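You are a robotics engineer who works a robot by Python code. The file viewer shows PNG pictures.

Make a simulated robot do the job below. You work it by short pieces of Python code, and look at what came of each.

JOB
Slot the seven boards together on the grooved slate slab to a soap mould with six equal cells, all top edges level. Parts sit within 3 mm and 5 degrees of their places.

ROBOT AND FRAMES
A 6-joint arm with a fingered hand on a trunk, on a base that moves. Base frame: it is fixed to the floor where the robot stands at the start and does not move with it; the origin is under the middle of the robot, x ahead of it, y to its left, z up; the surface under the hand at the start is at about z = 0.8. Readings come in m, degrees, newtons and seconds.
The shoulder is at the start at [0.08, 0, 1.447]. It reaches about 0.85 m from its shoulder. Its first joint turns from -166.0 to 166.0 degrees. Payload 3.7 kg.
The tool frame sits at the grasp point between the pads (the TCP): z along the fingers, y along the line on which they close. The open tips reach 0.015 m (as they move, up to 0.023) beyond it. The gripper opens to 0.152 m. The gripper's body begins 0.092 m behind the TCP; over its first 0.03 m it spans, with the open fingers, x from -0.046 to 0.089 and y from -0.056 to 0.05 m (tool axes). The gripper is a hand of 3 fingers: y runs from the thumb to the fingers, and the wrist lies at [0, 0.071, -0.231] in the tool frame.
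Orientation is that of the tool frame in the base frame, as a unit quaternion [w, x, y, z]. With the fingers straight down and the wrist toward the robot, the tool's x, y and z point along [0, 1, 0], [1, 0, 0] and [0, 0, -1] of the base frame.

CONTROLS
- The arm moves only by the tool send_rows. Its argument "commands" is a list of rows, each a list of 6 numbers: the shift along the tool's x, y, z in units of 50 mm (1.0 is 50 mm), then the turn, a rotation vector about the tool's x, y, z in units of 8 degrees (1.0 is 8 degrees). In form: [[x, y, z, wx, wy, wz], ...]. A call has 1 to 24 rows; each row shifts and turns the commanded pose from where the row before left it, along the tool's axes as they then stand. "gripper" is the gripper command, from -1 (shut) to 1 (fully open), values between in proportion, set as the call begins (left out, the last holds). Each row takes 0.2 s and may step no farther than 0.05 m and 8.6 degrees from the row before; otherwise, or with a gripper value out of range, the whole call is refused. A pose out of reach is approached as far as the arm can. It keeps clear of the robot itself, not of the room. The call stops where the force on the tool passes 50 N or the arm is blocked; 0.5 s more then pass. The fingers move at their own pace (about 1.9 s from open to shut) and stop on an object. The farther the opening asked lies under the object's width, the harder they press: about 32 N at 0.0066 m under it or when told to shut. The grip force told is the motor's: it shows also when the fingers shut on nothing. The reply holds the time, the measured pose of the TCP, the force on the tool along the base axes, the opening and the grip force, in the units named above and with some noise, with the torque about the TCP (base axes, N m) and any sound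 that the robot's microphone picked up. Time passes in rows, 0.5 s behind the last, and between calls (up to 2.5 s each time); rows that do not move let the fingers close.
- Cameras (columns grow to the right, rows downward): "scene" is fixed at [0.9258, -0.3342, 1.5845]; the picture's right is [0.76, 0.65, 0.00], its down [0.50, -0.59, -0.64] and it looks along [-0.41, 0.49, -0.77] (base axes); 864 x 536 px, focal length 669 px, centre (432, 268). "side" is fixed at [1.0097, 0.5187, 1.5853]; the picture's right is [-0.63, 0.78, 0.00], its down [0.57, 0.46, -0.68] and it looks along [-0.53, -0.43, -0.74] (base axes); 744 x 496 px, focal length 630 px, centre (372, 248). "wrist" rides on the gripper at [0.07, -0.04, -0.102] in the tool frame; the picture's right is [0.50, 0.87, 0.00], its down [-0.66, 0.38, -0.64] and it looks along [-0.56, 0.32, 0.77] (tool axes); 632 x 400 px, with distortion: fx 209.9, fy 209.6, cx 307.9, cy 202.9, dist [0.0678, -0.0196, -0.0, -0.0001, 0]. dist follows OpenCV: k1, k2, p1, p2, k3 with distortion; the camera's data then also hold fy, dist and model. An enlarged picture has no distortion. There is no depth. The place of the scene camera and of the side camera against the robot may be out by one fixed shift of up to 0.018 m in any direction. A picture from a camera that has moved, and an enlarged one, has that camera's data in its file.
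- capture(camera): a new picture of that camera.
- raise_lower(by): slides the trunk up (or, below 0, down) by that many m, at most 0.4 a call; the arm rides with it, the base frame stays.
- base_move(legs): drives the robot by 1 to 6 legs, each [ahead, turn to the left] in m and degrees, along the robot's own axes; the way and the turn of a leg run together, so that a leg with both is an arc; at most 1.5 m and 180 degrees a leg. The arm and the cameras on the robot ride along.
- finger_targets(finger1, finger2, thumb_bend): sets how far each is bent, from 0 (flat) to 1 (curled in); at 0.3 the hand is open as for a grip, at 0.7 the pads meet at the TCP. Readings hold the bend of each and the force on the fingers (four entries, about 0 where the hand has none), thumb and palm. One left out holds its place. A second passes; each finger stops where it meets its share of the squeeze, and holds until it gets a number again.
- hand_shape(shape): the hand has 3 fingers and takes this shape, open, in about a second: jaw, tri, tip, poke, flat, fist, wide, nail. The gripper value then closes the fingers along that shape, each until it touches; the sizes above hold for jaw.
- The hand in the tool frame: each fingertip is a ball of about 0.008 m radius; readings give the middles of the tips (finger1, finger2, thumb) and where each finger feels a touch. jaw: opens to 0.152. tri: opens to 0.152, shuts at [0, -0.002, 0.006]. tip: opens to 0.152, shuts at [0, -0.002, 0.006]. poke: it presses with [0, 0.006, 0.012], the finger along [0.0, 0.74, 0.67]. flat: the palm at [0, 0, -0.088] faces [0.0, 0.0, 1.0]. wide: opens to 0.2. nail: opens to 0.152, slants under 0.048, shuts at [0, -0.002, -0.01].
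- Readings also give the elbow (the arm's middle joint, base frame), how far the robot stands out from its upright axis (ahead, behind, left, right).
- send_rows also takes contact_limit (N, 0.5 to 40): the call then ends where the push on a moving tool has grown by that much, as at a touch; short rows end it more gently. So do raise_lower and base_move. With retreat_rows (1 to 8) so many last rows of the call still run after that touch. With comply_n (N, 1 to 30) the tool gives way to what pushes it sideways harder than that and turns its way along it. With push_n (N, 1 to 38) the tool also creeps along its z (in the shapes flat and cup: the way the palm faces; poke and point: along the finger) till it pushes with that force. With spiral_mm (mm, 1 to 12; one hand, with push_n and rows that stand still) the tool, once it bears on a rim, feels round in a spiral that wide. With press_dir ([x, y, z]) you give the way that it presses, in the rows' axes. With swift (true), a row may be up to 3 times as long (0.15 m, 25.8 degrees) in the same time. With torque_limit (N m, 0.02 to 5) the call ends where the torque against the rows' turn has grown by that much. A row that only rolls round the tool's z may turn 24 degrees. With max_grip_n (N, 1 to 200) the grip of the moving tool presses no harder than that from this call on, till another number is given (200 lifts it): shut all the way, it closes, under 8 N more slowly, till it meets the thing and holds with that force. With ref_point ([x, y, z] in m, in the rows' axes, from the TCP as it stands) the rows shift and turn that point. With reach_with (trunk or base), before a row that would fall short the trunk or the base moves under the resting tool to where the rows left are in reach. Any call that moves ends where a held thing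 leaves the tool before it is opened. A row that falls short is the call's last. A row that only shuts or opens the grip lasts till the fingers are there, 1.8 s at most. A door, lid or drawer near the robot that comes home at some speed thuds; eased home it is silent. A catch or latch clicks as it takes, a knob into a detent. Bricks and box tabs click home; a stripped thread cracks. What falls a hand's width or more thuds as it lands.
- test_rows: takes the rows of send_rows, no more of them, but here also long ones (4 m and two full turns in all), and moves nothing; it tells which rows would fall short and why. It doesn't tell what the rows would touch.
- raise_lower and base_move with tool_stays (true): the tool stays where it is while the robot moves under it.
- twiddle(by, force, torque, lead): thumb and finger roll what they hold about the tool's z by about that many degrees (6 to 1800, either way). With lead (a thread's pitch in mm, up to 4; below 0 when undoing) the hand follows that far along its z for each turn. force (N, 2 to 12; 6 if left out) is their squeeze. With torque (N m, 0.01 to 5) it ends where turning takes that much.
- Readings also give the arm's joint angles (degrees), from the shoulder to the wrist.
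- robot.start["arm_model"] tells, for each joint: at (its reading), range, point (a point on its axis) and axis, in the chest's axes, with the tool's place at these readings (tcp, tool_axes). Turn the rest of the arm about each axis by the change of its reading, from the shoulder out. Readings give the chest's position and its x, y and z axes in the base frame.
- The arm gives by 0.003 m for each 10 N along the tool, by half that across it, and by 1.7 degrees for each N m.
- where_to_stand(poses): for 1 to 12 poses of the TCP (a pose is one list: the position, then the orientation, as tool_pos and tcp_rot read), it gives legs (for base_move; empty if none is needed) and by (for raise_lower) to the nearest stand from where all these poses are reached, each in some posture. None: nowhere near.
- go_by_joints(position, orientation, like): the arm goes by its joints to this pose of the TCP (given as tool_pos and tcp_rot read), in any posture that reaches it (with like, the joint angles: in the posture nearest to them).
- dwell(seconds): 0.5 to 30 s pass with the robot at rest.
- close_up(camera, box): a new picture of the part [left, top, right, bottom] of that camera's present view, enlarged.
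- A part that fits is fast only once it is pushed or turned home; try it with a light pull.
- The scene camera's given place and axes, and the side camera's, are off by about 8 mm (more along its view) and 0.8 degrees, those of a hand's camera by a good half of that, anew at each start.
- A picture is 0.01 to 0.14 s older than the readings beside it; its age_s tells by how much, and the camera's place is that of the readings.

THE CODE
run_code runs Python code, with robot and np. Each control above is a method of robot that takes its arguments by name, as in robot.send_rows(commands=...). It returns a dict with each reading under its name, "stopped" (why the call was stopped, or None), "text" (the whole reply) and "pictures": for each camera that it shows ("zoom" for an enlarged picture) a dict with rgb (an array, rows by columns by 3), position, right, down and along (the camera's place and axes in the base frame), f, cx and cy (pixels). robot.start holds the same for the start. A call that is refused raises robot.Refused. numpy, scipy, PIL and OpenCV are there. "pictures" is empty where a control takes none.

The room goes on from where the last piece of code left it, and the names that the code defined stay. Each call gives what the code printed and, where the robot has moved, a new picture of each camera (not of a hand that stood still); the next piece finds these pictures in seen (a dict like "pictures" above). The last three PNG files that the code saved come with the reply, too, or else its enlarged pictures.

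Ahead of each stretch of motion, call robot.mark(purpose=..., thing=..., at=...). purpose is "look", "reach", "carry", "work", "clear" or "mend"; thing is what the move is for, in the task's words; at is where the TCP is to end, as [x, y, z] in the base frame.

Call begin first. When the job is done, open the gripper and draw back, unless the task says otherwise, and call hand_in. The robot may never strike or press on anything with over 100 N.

Request:
begin()

```text
The code runs in /workdir/runs/start0.
time: 0.0
tool_pos: [0.5159, -0.1409, 0.9237]
tcp_rot: [0.0, 0.707, 0.707, 0.0]
wrist_force: [-0.2, 0.2, 0.6]
ft_torque: [0.0, 0.01, 0.01]
opening: 0.1518
gripper_force: 0.1
shape: jaw
bend: [0.3, 0.3, 0.3]
finger forces: [0.0, 0.0, 0.1, 0.0, 0.0, 0.1]
fingertips: [[0.0731, 0.0422, 0.0065], [-0.0734, 0.0422, 0.0063], [0.0001, -0.0834, 0.006]]
joint angles: [15.6, 48.6, 0.0, 28.0, -11.0, -115.2, -16.8]
elbow: [0.3489, -0.0741, 1.248]
trunk travel left (down, up): [-0.808, 0.032]
robot x, y, heading: [0.0011, 0.0015, -0.1]
stands out: [0.644, 0.268, 0.304, 0.304]
chest position: [-0.0007, -0.0012, 1.447]
chest axes: [[1.0, 0.0, 0.0], [0.0, 1.0, 0.0001], [0.0, -0.0001, 1.0]]
at 0 s; pictures: scene, wrist, side
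```

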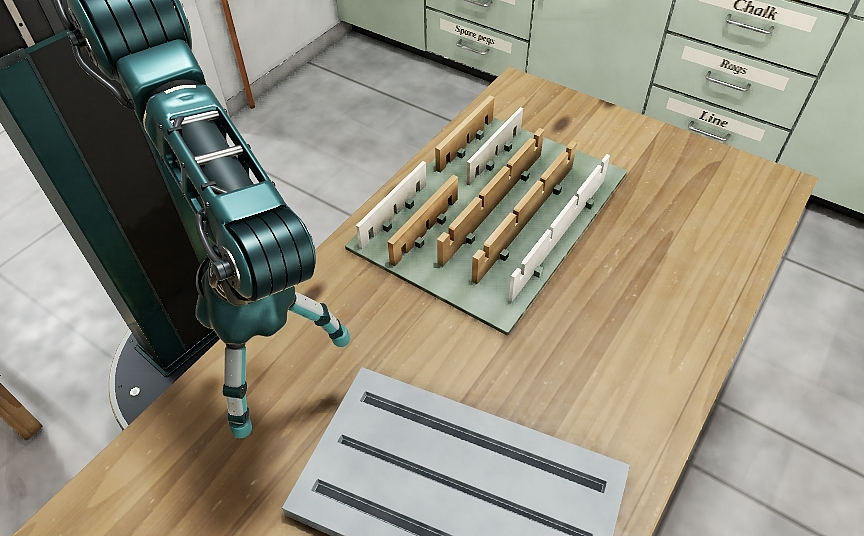

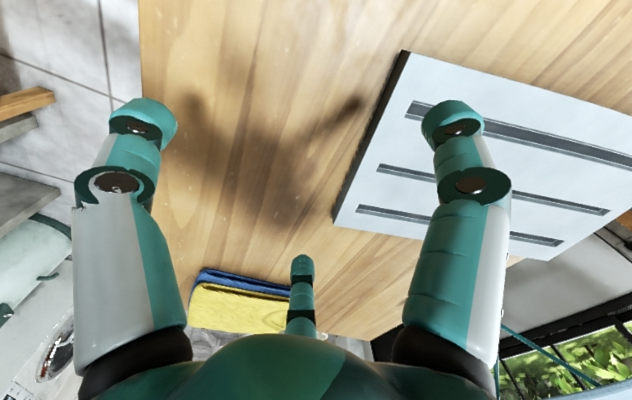

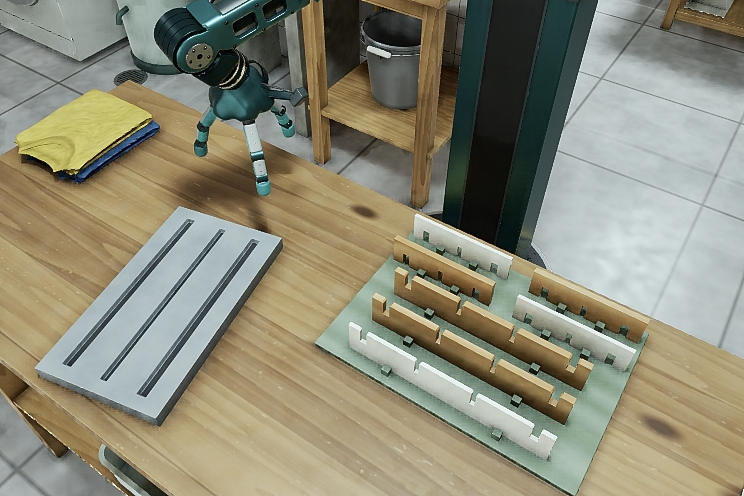

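```python
from PIL import Image
import json
S=robot.start
for k,v in S.items():
    if k not in('pictures','text'): print(k,v)
for k,p in S['pictures'].items():
    print(k,{a:b for a,b in p.items() if a!='rgb'})
def save(p,name):
    Image.fromarray(np.asarray(p['rgb']).astype(np.uint8)).save(name)
Z={}
def zoom(cam,box,name):
    r=robot.close_up(camera=cam,box=box)
    p=r['pictures']['zoom']; Z[name]=p; save(p,name+'.png')
    print(name,np.asarray(p['rgb']).shape,{a:b for a,b in p.items() if a!='rgb'})
    return p
zoom('scene',[335,80,645,340],'sc_rack')
zoom('side',[305,195,665,495],'sd_rack')
zoom('side',[20,190,300,440],'sd_slab')
```

```text
stopped None
time 0.0
tool_pos [0.5159, -0.1409, 0.9237]
tcp_rot [0.0, 0.707, 0.707, 0.0]
wrist_force [-0.2, 0.2, 0.6]
ft_torque [0.0, 0.01, 0.01]
opening 0.1518
gripper_force 0.1
shape jaw
bend [0.3, 0.3, 0.3]
finger forces [0.0, 0.0, 0.1, 0.0, 0.0, 0.1]
fingertips [[0.0731, 0.0422, 0.0065], [-0.0734, 0.0422, 0.0063], [0.0001, -0.0834, 0.006]]
joint angles [15.6, 48.6, 0.0, 28.0, -11.0, -115.2, -16.8]
elbow [0.3489, -0.0741, 1.248]
trunk travel left (down, up) [-0.808, 0.032]
robot x, y, heading [0.0011, 0.0015, -0.1]
stands out [0.644, 0.268, 0.304, 0.304]
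chest position [-0.0007, -0.0012, 1.447]
chest axes [[1.0, 0.0, 0.0], [0.0, 1.0, 0.0001], [0.0, -0.0001, 1.0]]
arm_model {'at': [15.57, 48.65, 0.0, 27.99, -10.99, -115.17, -16.77], 'range': [[-164.0, 164.0], [-66.0, 124.0], [0.0, 0.0], [2.0, 147.0], [-164.0, 164.0], [-115.0, 55.0], [-172.0, 172.0]], 'point': [[0.0799, 0.0001, 0.0983], [0.0799, 0.0001, 0.0001], [0.154, -0.0206, -0.0676], [0.3491, -0.0749, -0.1991], [0.4197, -0.0946, -0.2526], [0.5865, -0.1411, -0.2937], [0.5415, -0.1411, -0.3473]], 'axis': [[0.0, -0.0001, -1.0], [-0.2683, -0.9633, 0.0], [0.0, 0.0, 0.0], [-0.2683, -0.9633, 0.0], [0.9372, -0.2611, -0.2312], [-0.221, -0.9575, 0.1855], [-0.6427, -0.0001, -0.7661]], 'slides': [False, False, False, False, False, False, False], 'tcp': [0.5158, -0.1411, -0.5243], 'tool_axes': [[-0.0001, 1.0, -0.0001], [1.0, 0.0001, 0.0001], [0.0001, -0.0001, -1.0]]}
scene {'position': array([ 0.9258, -0.3342,  1.5845]), 'right': array([0.7635, 0.6459, 0.    ]), 'down': array([ 0.4957, -0.5859, -0.6411]), 'along': array([-0.4141,  0.4895, -0.7674]), 'f': 669.2, 'cx': 432.0, 'cy': 268.0, 'age_s': 0.045}
wrist {'position': array([ 0.4745, -0.0709,  1.0247]), 'right': array([ 8.666e-01,  4.990e-01, -2.000e-04]), 'down': array([ 0.382 , -0.6634,  0.6435]), 'along': array([ 0.321 , -0.5577, -0.7655]), 'f': 209.9, 'cx': 307.9, 'cy': 202.9, 'fy': 209.6, 'dist': array([ 0.0678, -0.0196, -0.    , -0.0001,  0.    ]), 'model': 'radial', 'age_s': 0.049}
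side {'position': array([1.0097, 0.5187, 1.5853]), 'right': array([-0.6301,  0.7765,  0.    ]), 'down': array([ 0.5721,  0.4642, -0.6762]), 'along': array([-0.5251, -0.4261, -0.7367]), 'f': 629.8, 'cx': 372.0, 'cy': 248.0, 'age_s': 0.044}
sc_rack (536, 864, 3) {'position': array([ 0.9258, -0.3342,  1.5845]), 'right': array([0.7635, 0.6459, 0.    ]), 'down': array([ 0.4957, -0.5859, -0.6411]), 'along': array([-0.4141,  0.4895, -0.7674]), 'f': 1379.6, 'cx': 312.4, 'cy': 387.6, 'age_s': 0.045}
sd_rack (496, 744, 3) {'position': array([1.0097, 0.5187, 1.5853]), 'right': array([-0.6301,  0.7765,  0.    ]), 'down': array([ 0.5721,  0.4642, -0.6762]), 'along': array([-0.5251, -0.4261, -0.7367]), 'f': 1041.3, 'cx': 185.2, 'cy': 87.6, 'age_s': 0.044}
sd_slab (496, 744, 3) {'position': array([1.0097, 0.5187, 1.5853]), 'right': array([-0.6301,  0.7765,  0.    ]), 'down': array([ 0.5721,  0.4642, -0.6762]), 'along': array([-0.5251, -0.4261, -0.7367]), 'f': 1249.6, 'cx': 738.0, 'cy': 115.1, 'age_s': 0.044}
at 0 s; pictures: sc_rack.png, sd_rack.png, sd_slab.png
```

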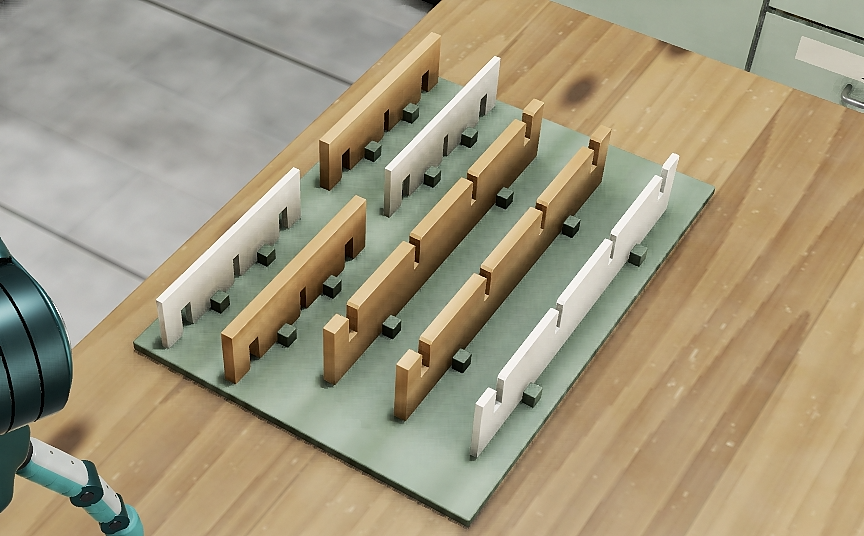

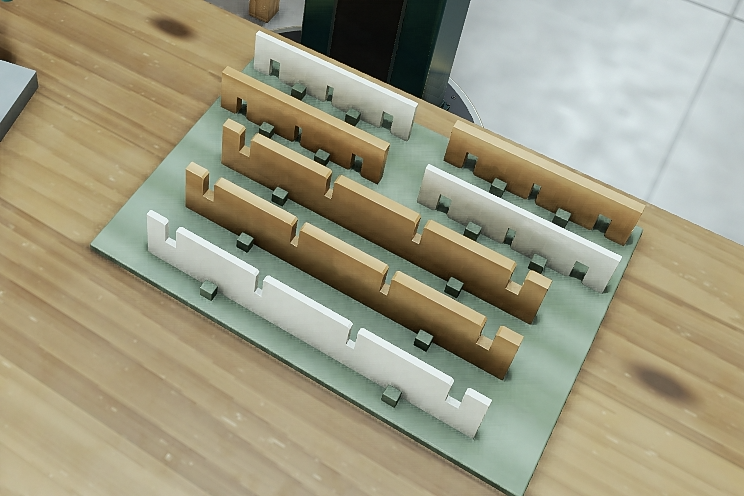

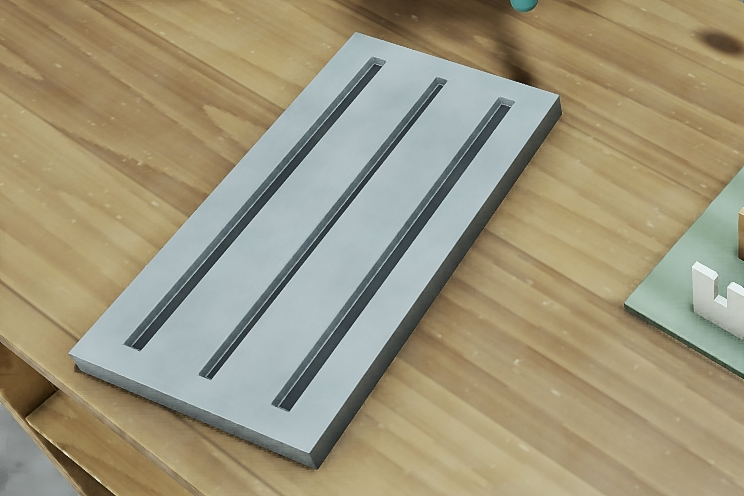

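```python
zoom('scene',[345,150,489,240],'sc_a')
zoom('scene',[375,205,555,317],'sc_b')
zoom('scene',[425,90,625,214],'sc_c')
```

```text
sc_a (536, 864, 3) {'position': array([ 0.9258, -0.3342,  1.5845]), 'right': array([0.7635, 0.6459, 0.    ]), 'down': array([ 0.4957, -0.5859, -0.6411]), 'along': array([-0.4141,  0.4895, -0.7674]), 'f': 3985.4, 'cx': 521.3, 'cy': 702.8, 'age_s': 0.045}
sc_b (536, 864, 3) {'position': array([ 0.9258, -0.3342,  1.5845]), 'right': array([0.7635, 0.6459, 0.    ]), 'down': array([ 0.4957, -0.5859, -0.6411]), 'along': array([-0.4141,  0.4895, -0.7674]), 'f': 3202.6, 'cx': 274.1, 'cy': 301.5, 'age_s': 0.045}
sc_c (536, 864, 3) {'position': array([ 0.9258, -0.3342,  1.5845]), 'right': array([0.7635, 0.6459, 0.    ]), 'down': array([ 0.4957, -0.5859, -0.6411]), 'along': array([-0.4141,  0.4895, -0.7674]), 'f': 2890.9, 'cx': 30.2, 'cy': 769.1, 'age_s': 0.045}
at 0 s; pictures: sc_a.png, sc_b.png, sc_c.png
```

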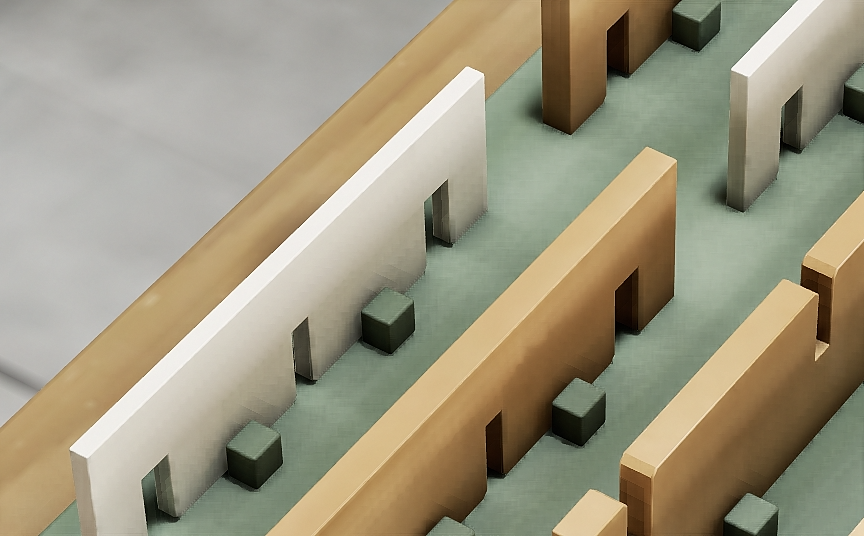

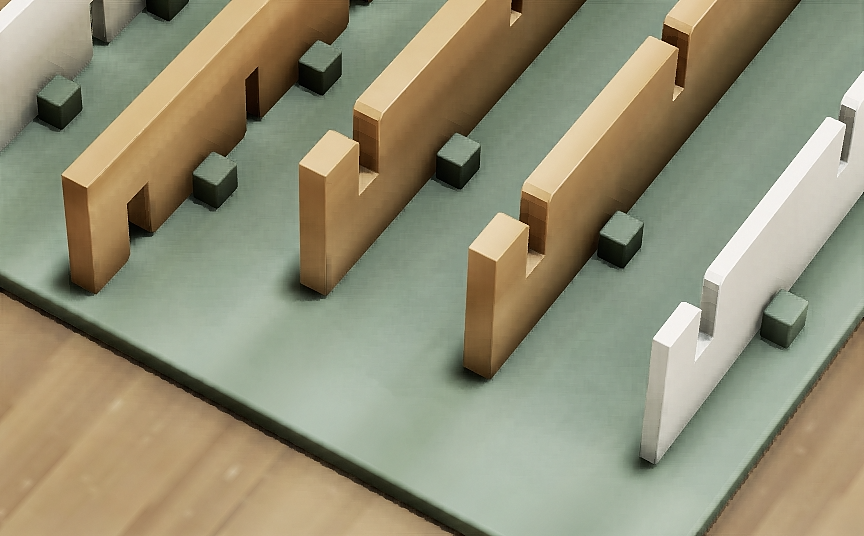

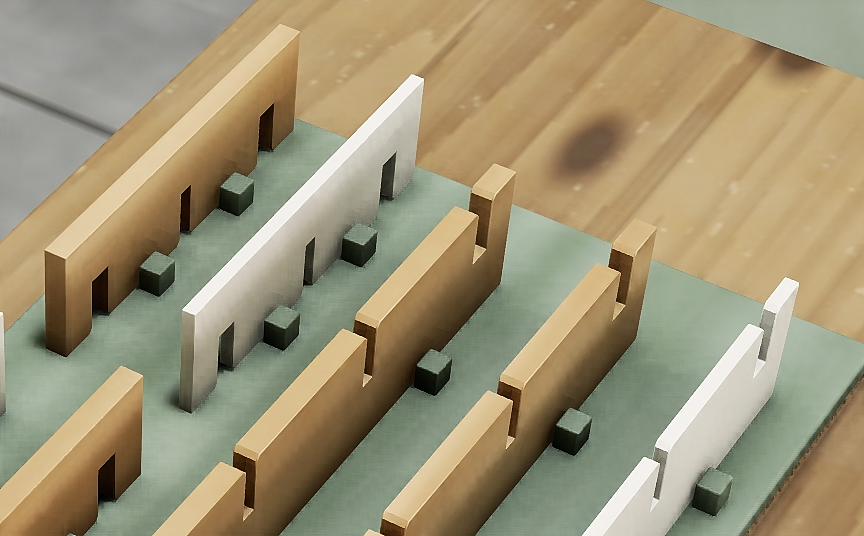

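```python
zoom('side',[375,205,540,315],'sd_a')
zoom('side',[500,260,665,370],'sd_b')
zoom('side',[335,260,500,370],'sd_c')
```

```text
sd_a (496, 744, 3) {'position': array([1.0097, 0.5187, 1.5853]), 'right': array([-0.6301,  0.7765,  0.    ]), 'down': array([ 0.5721,  0.4642, -0.6762]), 'along': array([-0.5251, -0.4261, -0.7367]), 'f': 2840.0, 'cx': -13.5, 'cy': 193.9, 'age_s': 0.044}
sd_b (496, 744, 3) {'position': array([1.0097, 0.5187, 1.5853]), 'right': array([-0.6301,  0.7765,  0.    ]), 'down': array([ 0.5721,  0.4642, -0.6762]), 'along': array([-0.5251, -0.4261, -0.7367]), 'f': 2840.0, 'cx': -577.2, 'cy': -54.1, 'age_s': 0.044}
sd_c (496, 744, 3) {'position': array([1.0097, 0.5187, 1.5853]), 'right': array([-0.6301,  0.7765,  0.    ]), 'down': array([ 0.5721,  0.4642, -0.6762]), 'along': array([-0.5251, -0.4261, -0.7367]), 'f': 2840.0, 'cx': 166.8, 'cy': -54.1, 'age_s': 0.044}
at 0 s; pictures: sd_a.png, sd_b.png, sd_c.png
```

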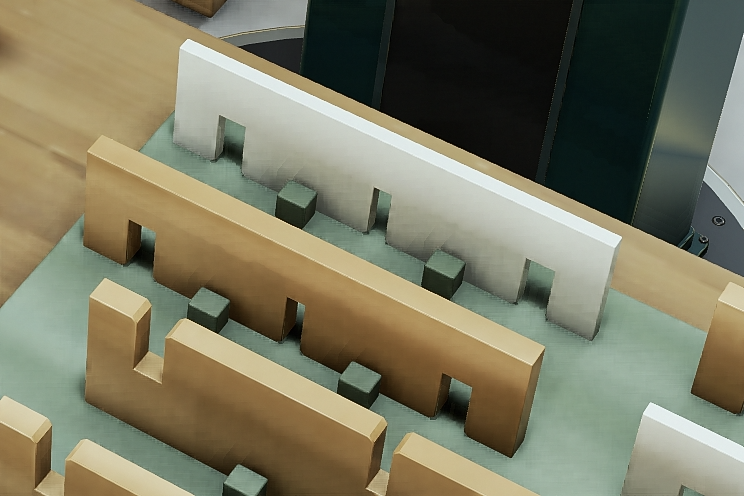

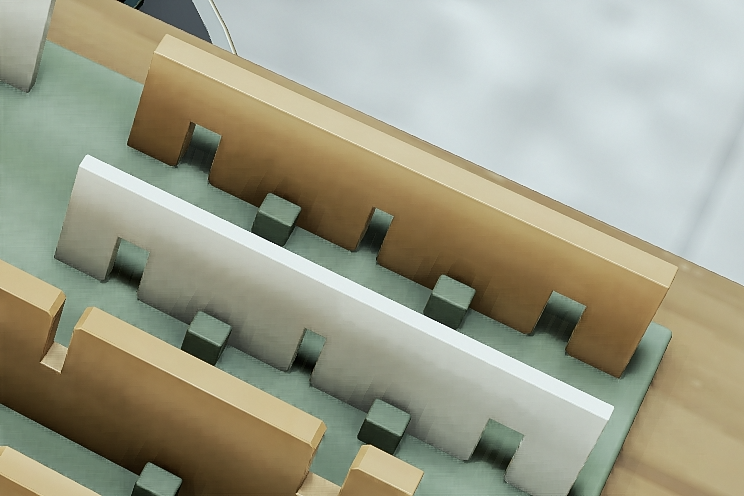

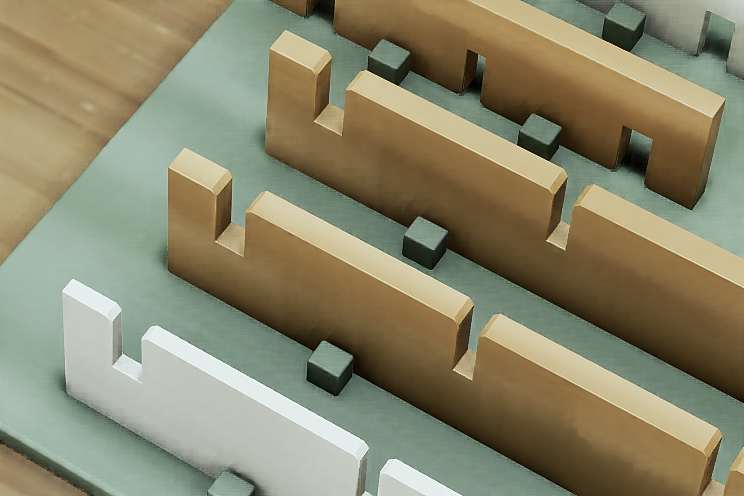

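```python
zoom('side',[450,355,615,465],'sd_d')
zoom('scene',[275,360,475,536],'sc_s1')
zoom('scene',[470,420,657,536],'sc_s2')
```

```text
sd_d (496, 744, 3) {'position': array([1.0097, 0.5187, 1.5853]), 'right': array([-0.6301,  0.7765,  0.    ]), 'down': array([ 0.5721,  0.4642, -0.6762]), 'along': array([-0.5251, -0.4261, -0.7367]), 'f': 2840.0, 'cx': -351.7, 'cy': -482.5, 'age_s': 0.044}
sc_s1 (536, 864, 3) {'position': array([ 0.9258, -0.3342,  1.5845]), 'right': array([0.7635, 0.6459, 0.    ]), 'down': array([ 0.4957, -0.5859, -0.6411]), 'along': array([-0.4141,  0.4895, -0.7674]), 'f': 2038.0, 'cx': 605.6, 'cy': -280.2, 'age_s': 0.045}
sc_s2 (536, 864, 3) {'position': array([ 0.9258, -0.3342,  1.5845]), 'right': array([0.7635, 0.6459, 0.    ]), 'down': array([ 0.4957, -0.5859, -0.6411]), 'along': array([-0.4141,  0.4895, -0.7674]), 'f': 3091.9, 'cx': -175.6, 'cy': -702.2, 'age_s': 0.045}
at 0 s; pictures: sd_d.png, sc_s1.png, sc_s2.png
```

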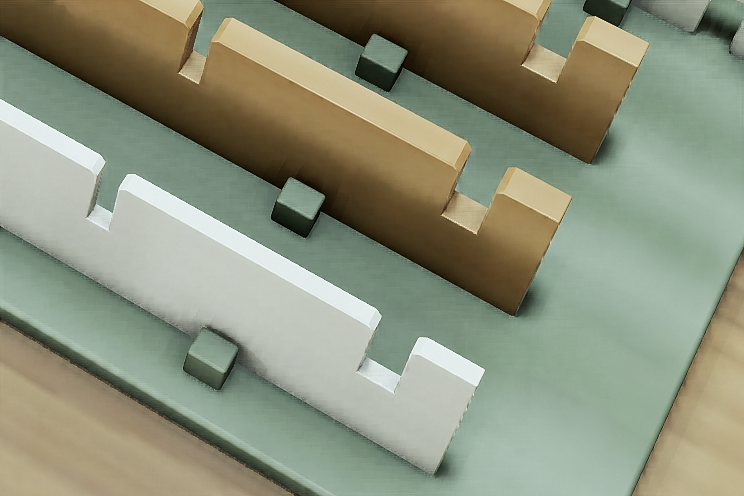

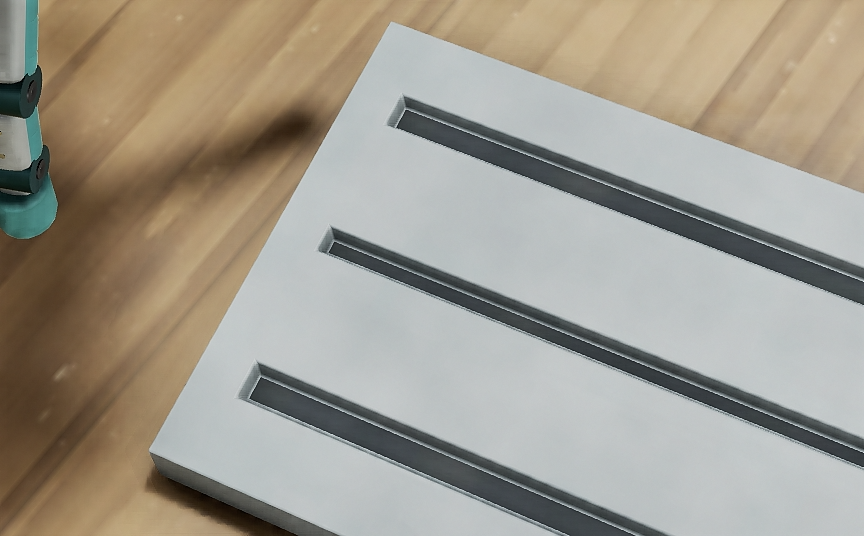

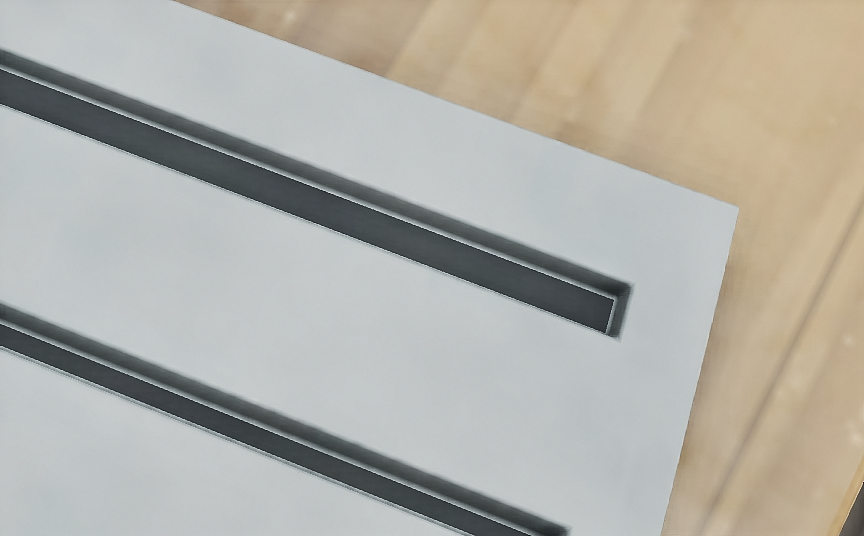

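```python
zoom('side',[155,195,295,288],'sd_s1')
zoom('side',[28,325,193,435],'sd_s2')
zoom('side',[170,80,350,200],'sd_hand')
```

```text
sd_s1 (496, 744, 3) {'position': array([1.0097, 0.5187, 1.5853]), 'right': array([-0.6301,  0.7765,  0.    ]), 'down': array([ 0.5721,  0.4642, -0.6762]), 'along': array([-0.5251, -0.4261, -0.7367]), 'f': 3347.2, 'cx': 1153.2, 'cy': 282.5, 'age_s': 0.044}
sd_s2 (496, 744, 3) {'position': array([1.0097, 0.5187, 1.5853]), 'right': array([-0.6301,  0.7765,  0.    ]), 'down': array([ 0.5721,  0.4642, -0.6762]), 'along': array([-0.5251, -0.4261, -0.7367]), 'f': 2840.0, 'cx': 1551.1, 'cy': -347.2, 'age_s': 0.044}
sd_hand (496, 744, 3) {'position': array([1.0097, 0.5187, 1.5853]), 'right': array([-0.6301,  0.7765,  0.    ]), 'down': array([ 0.5721,  0.4642, -0.6762]), 'along': array([-0.5251, -0.4261, -0.7367]), 'f': 2603.4, 'cx': 834.9, 'cy': 694.4, 'age_s': 0.044}
at 0 s; pictures: sd_s1.png, sd_s2.png, sd_hand.png
```

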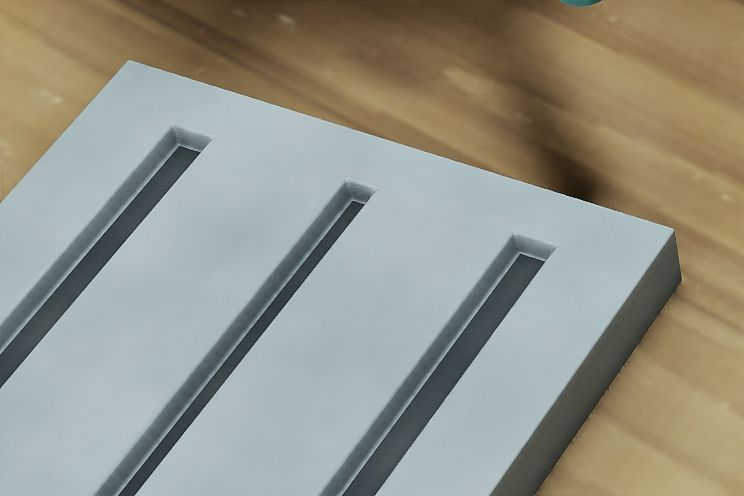

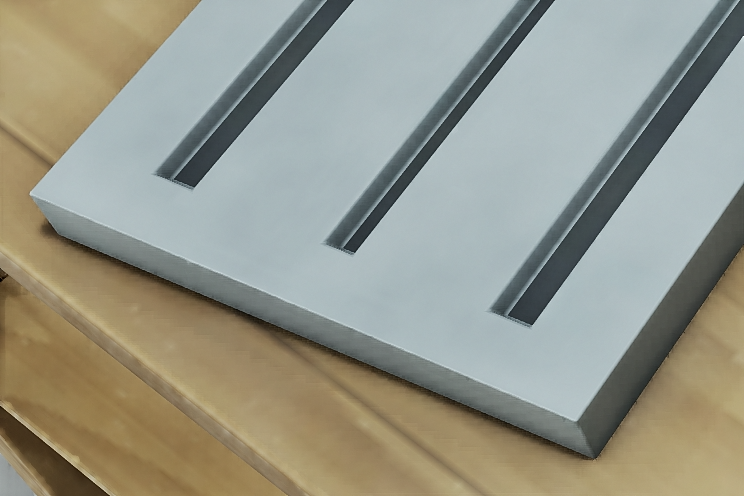

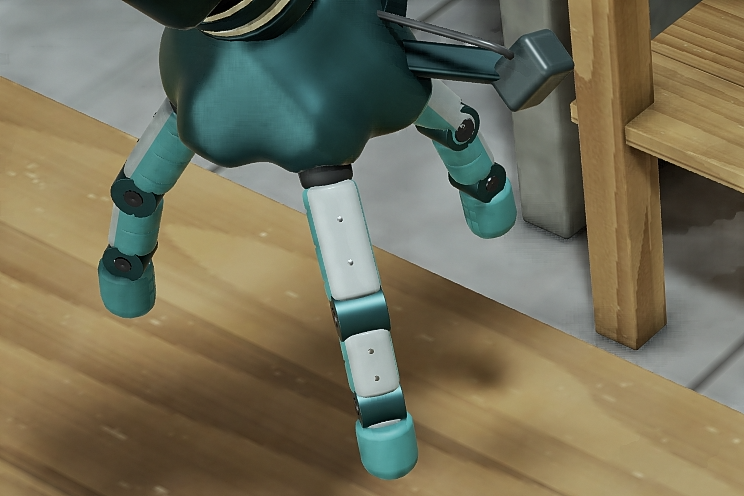

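```python
zoom('scene',[190,280,440,445],'sc_hand')
zoom('wrist',[320,40,560,192],'wr_s1')
zoom('wrist',[320,140,632,338],'wr_s2')
```

```text
sc_hand (536, 864, 3) {'position': array([ 0.9258, -0.3342,  1.5845]), 'right': array([0.7635, 0.6459, 0.    ]), 'down': array([ 0.4957, -0.5859, -0.6411]), 'along': array([-0.4141,  0.4895, -0.7674]), 'f': 2173.9, 'cx': 812.1, 'cy': -39.0, 'age_s': 0.045}
wr_s1 (396, 632, 3) {'position': array([ 0.4745, -0.0709,  1.0247]), 'right': array([ 8.666e-01,  4.990e-01, -2.000e-04]), 'down': array([ 0.382 , -0.6634,  0.6435]), 'along': array([ 0.321 , -0.5577, -0.7655]), 'f': 562.4, 'cx': -20.1, 'cy': 423.5, 'age_s': 0.049}
wr_s2 (396, 632, 3) {'position': array([ 0.4745, -0.0709,  1.0247]), 'right': array([ 8.666e-01,  4.990e-01, -2.000e-04]), 'down': array([ 0.382 , -0.6634,  0.6435]), 'along': array([ 0.321 , -0.5577, -0.7655]), 'f': 426.5, 'cx': -11.5, 'cy': 127.2, 'age_s': 0.049}
at 0 s; pictures: sc_hand.png, wr_s1.png, wr_s2.png
```

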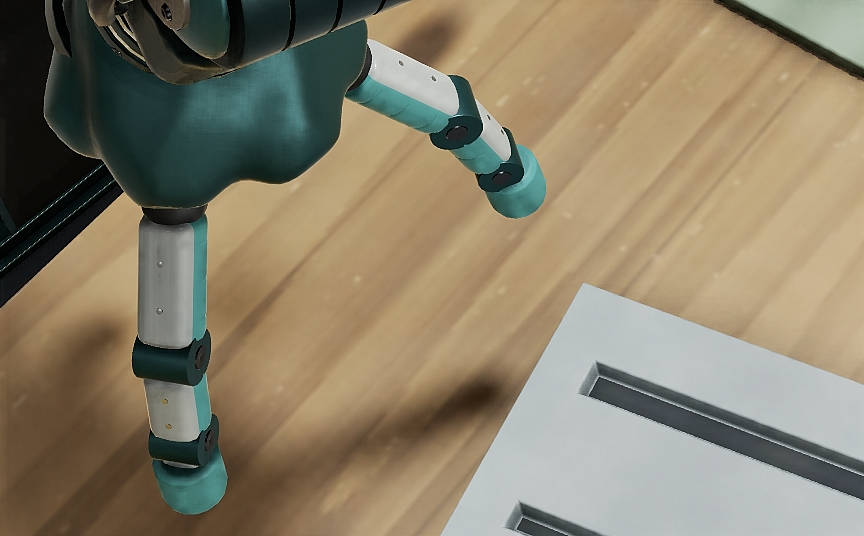

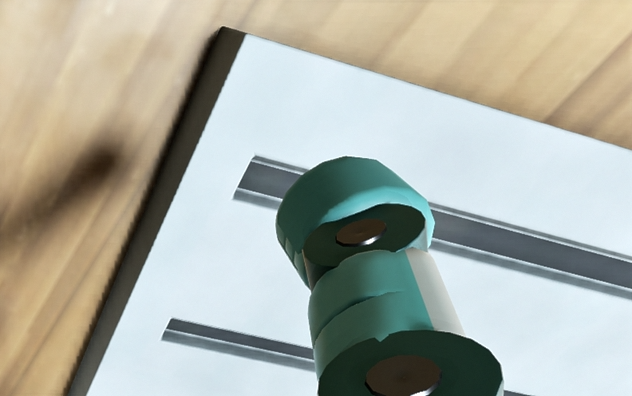

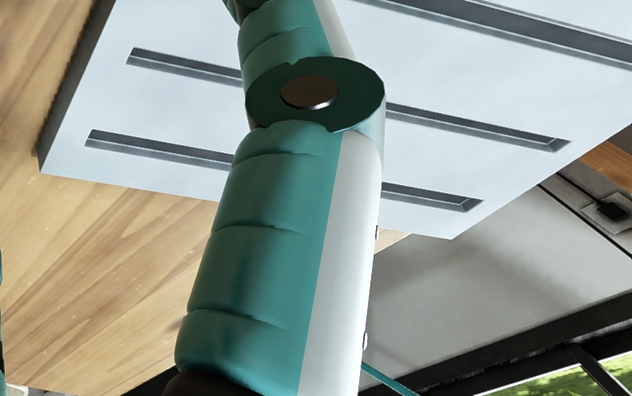

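```python
from scipy.spatial.transform import Rotation as Rot
from scipy.optimize import least_squares
import cv2
np.set_printoptions(precision=4,suppress=True,linewidth=160)
def camR(p):
    R=np.array([p['right'],p['down'],p['along']],float).T
    U,_,Vt=np.linalg.svd(R); return U@Vt
def qR(q): return Rot.from_quat([q[1],q[2],q[3],q[0]]).as_matrix()
def Rz(a): return Rot.from_euler('z',a).as_matrix()
def camof(n): return {'sc':'scene','sd':'side','wr':'wrist'}[n[:2]]
def cam_pose(n,C):
    p=Z[n]; R=camR(p); c=C[camof(n)]
    return np.array(p['position'])+R@c[:3], R@Rot.from_rotvec(c[3:]).as_matrix()
def proj(n,X,C):
    p=Z[n]; t,R=cam_pose(n,C); Y=(np.atleast_2d(X)-t)@R
    return np.c_[p['f']*Y[:,0]/Y[:,2]+p['cx'],p['f']*Y[:,1]/Y[:,2]+p['cy']]
slab_obs=[ # name, kind(su, groove, side), px
('sc_s1',('c',-1,1),(392,22)),('sc_s1',('c',-1,-1),(149,450)),
('sc_s1',('g',-1,1,1),(403,95)),('sc_s1',('g',-1,1,-1),(386,125)),('sc_s1',('g',-1,0,1),(331,225)),('sc_s1',('g',-1,0,-1),(317,250)),('sc_s1',('g',-1,-1,1),(258,360)),('sc_s1',('g',-1,-1,-1),(237,399)),
('sc_s2',('c',1,1),(739,208)),('sc_s2',('g',1,1,1),(634,285)),('sc_s2',('g',1,1,-1),(621,339)),('sc_s2',('g',1,0,1),(571,528)),
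('sd_s1',('c',-1,-1),(129,60)),('sd_s1',('c',-1,1),(674,229)),('sd_s1',('b',-1,1),(682,282)),
('sd_s1',('g',-1,-1,-1),(172,125)),('sd_s1',('g',-1,-1,1),(214,137)),('sd_s1',('g',-1,0,-1),(346,179)),('sd_s1',('g',-1,0,1),(378,189)),('sd_s1',('g',-1,1,-1),(514,232)),('sd_s1',('g',-1,1,1),(558,246)),
('sd_s2',('c',1,-1),(30,193)),('sd_s2',('c',1,1),(577,422)),('sd_s2',('b',1,1),(595,459)),
('sd_s2',('g',1,-1,-1),(152,173)),('sd_s2',('g',1,-1,1),(193,190)),('sd_s2',('g',1,0,-1),(322,243)),('sd_s2',('g',1,0,1),(354,255)),('sd_s2',('g',1,1,-1),(486,310)),('sd_s2',('g',1,1,1),(531,327)),
('wr_s1',('c',-1,1),(245,33)),('wr_s1',('g',-1,1,1),(254,155)),('wr_s1',('g',-1,1,-1),(233,198)),('wr_s1',('g',-1,0,1),(171,318)),('wr_s1',('g',-1,0,-1),(161,340)),
('wr_s2',('c',-1,-1),(41,173)),('wr_s2',('c',1,-1),(452,239)),('wr_s2',('g',-1,0,1),(134,47)),('wr_s2',('g',-1,0,-1),(126,64)),('wr_s2',('g',1,0,1),(571,141)),('wr_s2',('g',1,0,-1),(555,153)),
('wr_s2',('g',-1,-1,1),(92,129)),('wr_s2',('g',-1,-1,-1),(84,146)),('wr_s2',('g',1,-1,1),(483,200)),('wr_s2',('g',1,-1,-1),(467,212))]
# boards: (pic, board, su, sv, top?, px); u along +y, v towards +x
b_obs=[('sc_a','SW1',-1,-1,1,(70,449)),('sc_a','SW1',-1,1,1,(87,457)),('sc_a','SW1',1,-1,1,(467,66)),('sc_a','SW1',1,1,1,(484,73)),('sc_a','SW1',1,1,0,(487,210)),
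('sc_a','ST1',1,-1,1,(647,147)),('sc_a','ST1',1,1,1,(677,160)),('sc_b','ST1',-1,-1,1,(62,175)),('sc_b','ST1',-1,1,1,(87,188)),('sc_b','ST1',-1,1,0,(94,293)),
('sc_b','LT1',-1,-1,1,(299,163)),('sc_b','LT1',-1,1,1,(325,177)),('sc_b','LT1',-1,1,0,(326,295)),('sc_b','LT2',-1,-1,1,(469,246)),('sc_b','LT2',-1,1,1,(496,261)),('sc_b','LT2',-1,1,0,(489,379)),('sc_b','LW',-1,-1,1,(653,338)),('sc_b','LW',-1,1,1,(669,348)),('sc_b','LW',-1,1,0,(655,465)),
('sc_c','ST2',-1,-1,1,(45,249)),('sc_c','ST2',-1,1,1,(66,259)),('sc_c','ST2',1,-1,1,(280,24)),('sc_c','ST2',1,1,1,(299,31)),
('sc_c','SW2',-1,-1,1,(182,310)),('sc_c','SW2',-1,1,1,(195,315)),('sc_c','SW2',1,-1,1,(412,74)),('sc_c','SW2',1,1,1,(424,78)),
('sc_c','LT1',1,-1,1,(496,163)),('sc_c','LT1',1,1,1,(516,171)),('sc_c','LT2',1,-1,1,(637,218)),('sc_c','LT2',1,1,1,(658,227)),('sc_c','LW',1,-1,1,(786,277)),('sc_c','LW',1,1,1,(799,282)),
('sd_a','SW1',-1,-1,1,(188,39)),('sd_a','SW1',-1,1,1,(180,47)),('sd_a','SW1',1,-1,1,(622,237)),('sd_a','SW1',1,1,1,(616,247)),('sd_a','SW1',1,1,0,(592,340)),
('sd_a','ST1',-1,-1,1,(101,135)),('sd_a','ST1',-1,1,1,(88,151)),('sd_a','ST1',1,-1,1,(545,347)),('sd_a','ST1',1,1,1,(535,366)),('sd_a','ST1',1,1,0,(512,458)),('sd_a','ST1',-1,1,0,(83,245)),
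('sd_b','ST2',-1,-1,1,(166,34)),('sd_b','ST2',-1,1,1,(155,52)),('sd_b','ST2',1,-1,1,(677,267)),('sd_b','ST2',1,1,1,(669,287)),('sd_b','ST2',-1,1,0,(127,145)),
('sd_b','SW2',-1,-1,1,(87,155)),('sd_b','SW2',-1,1,1,(80,165)),('sd_b','SW2',1,-1,1,(614,407)),('sd_b','SW2',1,1,1,(608,420)),
('sd_c','LT1',-1,-1,1,(285,30)),('sd_c','LT1',-1,1,1,(270,48)),('sd_c','LT1',-1,1,0,(265,151)),('sd_c','LT2',-1,-1,1,(184,148)),('sd_c','LT2',-1,1,1,(168,167)),('sd_c','LT2',-1,1,0,(168,271)),('sd_c','LW',-1,-1,1,(73,279)),('sd_c','LW',-1,1,1,(62,291)),('sd_c','LW',-1,1,0,(67,394)),
('sd_d','LT1',1,-1,1,(649,43)),('sd_d','LT1',1,1,1,(638,66)),('sd_d','LT1',1,1,0,(591,164)),('sd_d','LT2',1,-1,1,(572,197)),('sd_d','LT2',1,1,1,(559,222)),('sd_d','LT2',1,1,0,(515,316)),('sd_d','LW',1,-1,1,(485,371)),('sd_d','LW',1,1,1,(476,388)),('sd_d','LW',1,1,0,(434,475))]
T0=np.array(S['tool_pos']);R0=qR(S['tcp_rot'])
tips0=T0+np.array(S['fingertips'])@R0.T
tip_obs=[('sc_hand',0,(517,190)),('sc_hand',1,(194,484)),('sd_hand',0,(389,452)),('sd_hand',1,(128,292)),('sd_hand',2,(491,213))]
names=['SW1','ST1','ST2','SW2','LT1','LT2','LW']
P0=dict(sx=.72,sy=-.15,syaw=.3,sz=.82,a=.19,b=.1,g=.16,p=.06,w1=.009,w2=.007,sh=.02,Ls=.18,Ll=.32,Hs=.045,Hl=.05,tT=.012,tW=.008,zb=.806)
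for n,xy in zip(names,[(.42,.15),(.48,.15),(.42,.35),(.48,.35),(.54,.25),(.6,.25),(.66,.25)]):
    P0[n+'x'],P0[n+'y'],P0[n+'a']=xy[0],xy[1],0.
for c in ('scene','side','wrist'):
    for i in range(6): P0[c+str(i)]=0.
for i in range(3): P0['com%d'%i]=0.
def getC(P): return {c:np.array([P[c+str(i)] for i in range(6)]) for c in ('scene','side','wrist')}
def slabW(P,X): return np.array([P['sx'],P['sy'],P['sz']])+np.atleast_2d(X)@Rz(P['syaw']).T
def slabpt(P,k):
    if k[0]=='c': return slabW(P,[k[1]*P['a'],k[2]*P['b'],0])
    if k[0]=='b': return slabW(P,[k[1]*P['a'],k[2]*P['b'],-P['sh']])
    return slabW(P,[k[1]*P['g'],k[2]*P['p']+k[3]*(P['w1'] if k[2] else P['w2']),0])
def dims(P,n): return (P['Ls'] if n[0]=='S' else P['Ll'], P['tT'] if n[1]=='T' else P['tW'], P['Hs'] if n[0]=='S' else P['Hl'])
def bpt(P,n,su,sv,top):
    L,t,H=dims(P,n)
    return np.array([P[n+'x'],P[n+'y'],P['zb']])+Rz(P[n+'a'])@np.array([sv*t/2,su*L/2,top*H])
def campriors(P):
    C=getC(P); r=[]; com=np.array([P['com%d'%i] for i in range(3)])
    r+=list(com/0.009)
    for c,n in(('scene','sc_a'),('side','sd_a')):
        R=camR(Z[n]); r+=list((C[c][:3]-R.T@com)/np.array([.005,.005,.008]))+list(C[c][3:]/np.radians(.5))
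    r+=list(C['wrist'][:3]/.003)+list(C['wrist'][3:]/np.radians(.3))
    return r
def res1(P):
    C=getC(P); r=[]
    for n,k,px in slab_obs: r+=list((proj(n,slabpt(P,k),C)[0]-np.array(px)-.5)/1.0)
    for n,b,su,sv,top,px in b_obs: r+=list((proj(n,bpt(P,b,su,sv,top),C)[0]-np.array(px)-.5)/(1.0 if top else 2.))
    for n,i,px in tip_obs: r+=list((proj(n,tips0[i],C)[0]-np.array(px)-.5)/4)
    return np.array(r+campriors(P))
def fit(P,fun,keys=None,**kw):
    keys=keys or list(P)
    def f(x):
        Q=dict(P); Q.update(zip(keys,x)); return fun(Q)
    s=least_squares(f,[P[k] for k in keys],x_scale=1e-3,**kw)
    Q=dict(P); Q.update(zip(keys,s.x))
    try: sd=dict(zip(keys,np.sqrt(np.diag(np.linalg.inv(s.jac.T@s.jac)))))
    except Exception: sd={}
    return Q,sd,s
P,sd,s=fit(P0,res1)
for k in P: print(k,round(P[k],4),'+-',round(sd[k],4))
print(np.sqrt(np.mean(s.fun**2))); print(np.round(s.fun,1))
```

```text
sx 0.7508 +- 0.0015
sy -0.0874 +- 0.0011
syaw 0.2979 +- 0.0034
sz 0.8241 +- 0.0013
a 0.1725 +- 0.001
b 0.0984 +- 0.0006
g 0.1528 +- 0.0009
p 0.0613 +- 0.0004
w1 0.0075 +- 0.0001
w2 0.0056 +- 0.0001
sh 0.0235 +- 0.0004
Ls 0.1696 +- 0.001
Ll 0.3001 +- 0.0018
Hs 0.0486 +- 0.0004
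Hl 0.0547 +- 0.0004
tT 0.0091 +- 0.0001
tW 0.0054 +- 0.0001
zb 0.8097 +- 0.0014
SW1x 0.3962 +- 0.0017
SW1y 0.1958 +- 0.0021
SW1a 0.0946 +- 0.0037
ST1x 0.4553 +- 0.0016
ST1y 0.2013 +- 0.0021
ST1a 0.0945 +- 0.0037
ST2x 0.3768 +- 0.0023
ST2y 0.4022 +- 0.0033
ST2a 0.096 +- 0.0038
SW2x 0.4358 +- 0.0022
SW2y 0.4079 +- 0.0033
SW2a 0.0938 +- 0.0038
LT1x 0.5046 +- 0.0018
LT1y 0.3101 +- 0.0027
LT1a 0.0939 +- 0.0035
LT2x 0.5637 +- 0.0018
LT2y 0.3158 +- 0.0027
LT2a 0.0931 +- 0.0035
LWx 0.6227 +- 0.0019
LWy 0.3213 +- 0.0028
LWa 0.093 +- 0.0035
scene0 0.0035 +- 0.0021
scene1 0.0124 +- 0.0014
scene2 0.019 +- 0.0045
scene3 0.0042 +- 0.001
scene4 -0.007 +- 0.0024
scene5 0.0139 +- 0.0027
side0 -0.0032 +- 0.0032
side1 0.0118 +- 0.0015
side2 0.0146 +- 0.006
side3 0.0018 +- 0.0009
side4 -0.002 +- 0.0026
side5 -0.0051 +- 0.0026
wrist0 0.0036 +- 0.0011
wrist1 0.0014 +- 0.0012
wrist2 -0.0018 +- 0.0013
wrist3 0.0052 +- 0.0031
wrist4 0.0071 +- 0.0026
wrist5 0.0018 +- 0.0028
com0 0.0024 +- 0.0041
com1 -0.0001 +- 0.004
com2 -0.0153 +- 0.0046
0.6421310570905622
[ 0.  -1.   0.6  0.4 -0.3 -1.   0.2 -0.7 -0.3  0.7  0.4  0.2 -1.1  1.   0.  -1.7  1.3 -0.5  0.1 -0.5 -1.5  1.3 -0.3  0.2 -0.  -0.1  0.   0.2 -0.2 -0.7  0.6
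 -0.3 -0.5  0.6  0.2  0.4 -0.7  0.2 -0.1  0.3 -0.7 -0.1 -0.4  0.3 -1.6 -1.1  0.7  0.6  0.8  0.3 -0.3 -0.4  0.6 -0.3 -0.8  0.2  1.9  0.3 -0.2  0.8  2.   1.5
  0.2 -0.9 -1.4  0.8  0.8 -0.9 -0.9  0.1 -0.9  0.  -0.4  0.  -0.1 -0.6 -0.9 -0.2  1.4 -0.7 -0.8 -0.4  0.1 -0.  -0.7  0.4  1.8 -0.4 -1.3  0.5 -0.2 -0.1  0.1
  0.7  0.1  0.1 -0.4  0.5  0.2 -0.8  0.3 -0.4 -0.4 -0.3  0.3 -0.  -0.1 -0.4  1.1  0.3  0.3  0.7 -0.  -0.6 -0.3  0.6  0.3  1.6  0.2 -0.1  0.1  0.4  0.3  0.7
  1.  -1.   0.  -0.1  0.2  0.9 -0.6 -0.3 -0.1 -0.6  0.3 -0.2  0.4 -0.6 -0.2 -0.3  0.   0.1 -0.1  0.6 -1.2 -0.2  0.   0.1 -1.5 -0.1 -0.4 -0.4  0.3  0.1  0.9
  0.4  0.3 -0.2  0.5  0.6  0.5  0.1 -0.5  0.1  0.2  0.1  1.   0.1 -0.2  0.   0.5  0.1 -2.2 -0.7 -0.1 -0.3  0.5 -0.1 -0.4  0.1 -0.8 -0.4  1.1  0.2 -0.1  0.3
 -0.1 -0.3 -0.1 -0.6 -0.3  0.5  0.   0.1  0.1 -0.1  0.  -0.1 -0.  -0.5  0.2  0.6  0.7 -0.4  0.5 -0.5  0.  -0.5 -0.2 -0.5  0.5 -0.5 -0.1 -0.9  0.3  0.6 -0.2
  0.5 -0.2  0.1 -0.2  0.9  0.2  0.7 -0.5  0.3 -0.4 -0.2  0.5 -1.3 -0.2  0.6 -0.3 -0.1  0.5 -0.9 -0.1 -0.   0.2  0.2 -1.3  0.4  0.3 -0.  -1.7  0.3  0.3  1.
  0.5 -0.8  1.6 -0.3  0.   0.6  0.2 -0.2 -0.6  1.2  0.5 -0.6  1.   1.4  0.3]
at 0 s; pictures: none, as the robot has not moved
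```

```python
def toolR(yaw):  # tool y along yaw, z down
    y=np.array([np.cos(yaw),np.sin(yaw),0]); z=np.array([0,0,-1.]); return np.c_[np.cross(y,z),y,z]
def Rq(R):
    q=Rot.from_matrix(R).as_quat(); return [float(q[3]),float(q[0]),float(q[1]),float(q[2])]
def pose(p,yaw): return [float(a) for a in p]+Rq(toolR(yaw))
def back(n,px,z,C=None):
    C=C or getC(P); p=Z[n]; t,R=cam_pose(n,C); d=R@np.array([(px[0]-p['cx'])/p['f'],(px[1]-p['cy'])/p['f'],1]); return t+d*(z-t[2])/d[2]
Z['sc_0']=S['pictures']['scene'];Z['sd_0']=S['pictures']['side']
print('table',back('sc_0',(511,68),.8),back('sc_0',(817,176),.8),back('sc_0',(130,425),.8),back('sc_0',(655,535),.8),back('sd_0',(128,81),.8))
print('base disc',[back('sc_0',p,.15) for p in [(111,385),(122,428),(130,332)]])
sy=P['syaw']
for nm,ps in [('far short, y away',[pose(slabW(P,[.124,0,.045])[0],sy)]),('far short, y to robot',[pose(slabW(P,[.124,0,.045])[0],sy+np.pi)]),
   ('long +',[pose(slabW(P,[0,0,.045])[0],sy+np.pi/2)]),('long -',[pose(slabW(P,[0,0,.045])[0],sy-np.pi/2)]),
   ('LW away',[pose([P['LWx'],P['LWy'],.85],.094)]),('LW to',[pose([P['LWx'],P['LWy'],.85],.094+np.pi)])]:
    r=robot.where_to_stand(poses=ps); print(nm,r['text'])
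zoom('scene',[0,200,330,480],'sc_base')
zoom('side',[380,0,700,300],'sd_base')
zoom('side',[0,340,235,496],'sd_under')
```

```text
table [0.2956 0.6531 0.8   ] [0.875  0.7143 0.8   ] [ 0.3785 -0.2804  0.8   ] [0.9468 0.015  0.8   ] [ 0.4188 -0.6578  0.8   ]
base disc [array([-0.2168, -0.2062,  0.15  ]), array([-0.0971, -0.2545,  0.15  ]), array([-0.3159, -0.0864,  0.15  ])]
far short, y away legs: [[0.0, 18.4], [1.1859, 0.0], [0.0, -18.4]]
by: -0.3
far short, y to robot legs: [[0.0, -14.0], [0.3092, 0.0], [0.0, 14.0]]
by: -0.1
long + legs: [[0.225, 0.0]]
by: -0.2
long - legs: [[0.0, -11.3], [0.3824, 0.0], [0.0, 11.3]]
by: 0.0
LW away legs: [[0.375, 0.0], [0.0, 15.0]]
by: 0.0
LW to legs: [[0.0, 26.6], [0.1677, 0.0], [0.0, -26.6]]
by: -0.1
sc_base (536, 864, 3) {'position': array([ 0.9258, -0.3342,  1.5845]), 'right': array([0.7635, 0.6459, 0.    ]), 'down': array([ 0.4957, -0.5859, -0.6411]), 'along': array([-0.4141,  0.4895, -0.7674]), 'f': 1281.0, 'cx': 827.0, 'cy': 130.2, 'age_s': 0.045}
sd_base (496, 744, 3) {'position': array([1.0097, 0.5187, 1.5853]), 'right': array([-0.6301,  0.7765,  0.    ]), 'down': array([ 0.5721,  0.4642, -0.6762]), 'along': array([-0.5251, -0.4261, -0.7367]), 'f': 1041.3, 'cx': 129.0, 'cy': 410.0, 'age_s': 0.044}
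sd_under (496, 744, 3) {'position': array([1.0097, 0.5187, 1.5853]), 'right': array([-0.6301,  0.7765,  0.    ]), 'down': array([ 0.5721,  0.4642, -0.6762]), 'along': array([-0.5251, -0.4261, -0.7367]), 'f': 1994.1, 'cx': 1177.7, 'cy': -289.2, 'age_s': 0.044}
at 0 s; pictures: scene, wrist, side, sc_base.png, sd_base.png, sd_under.png
```

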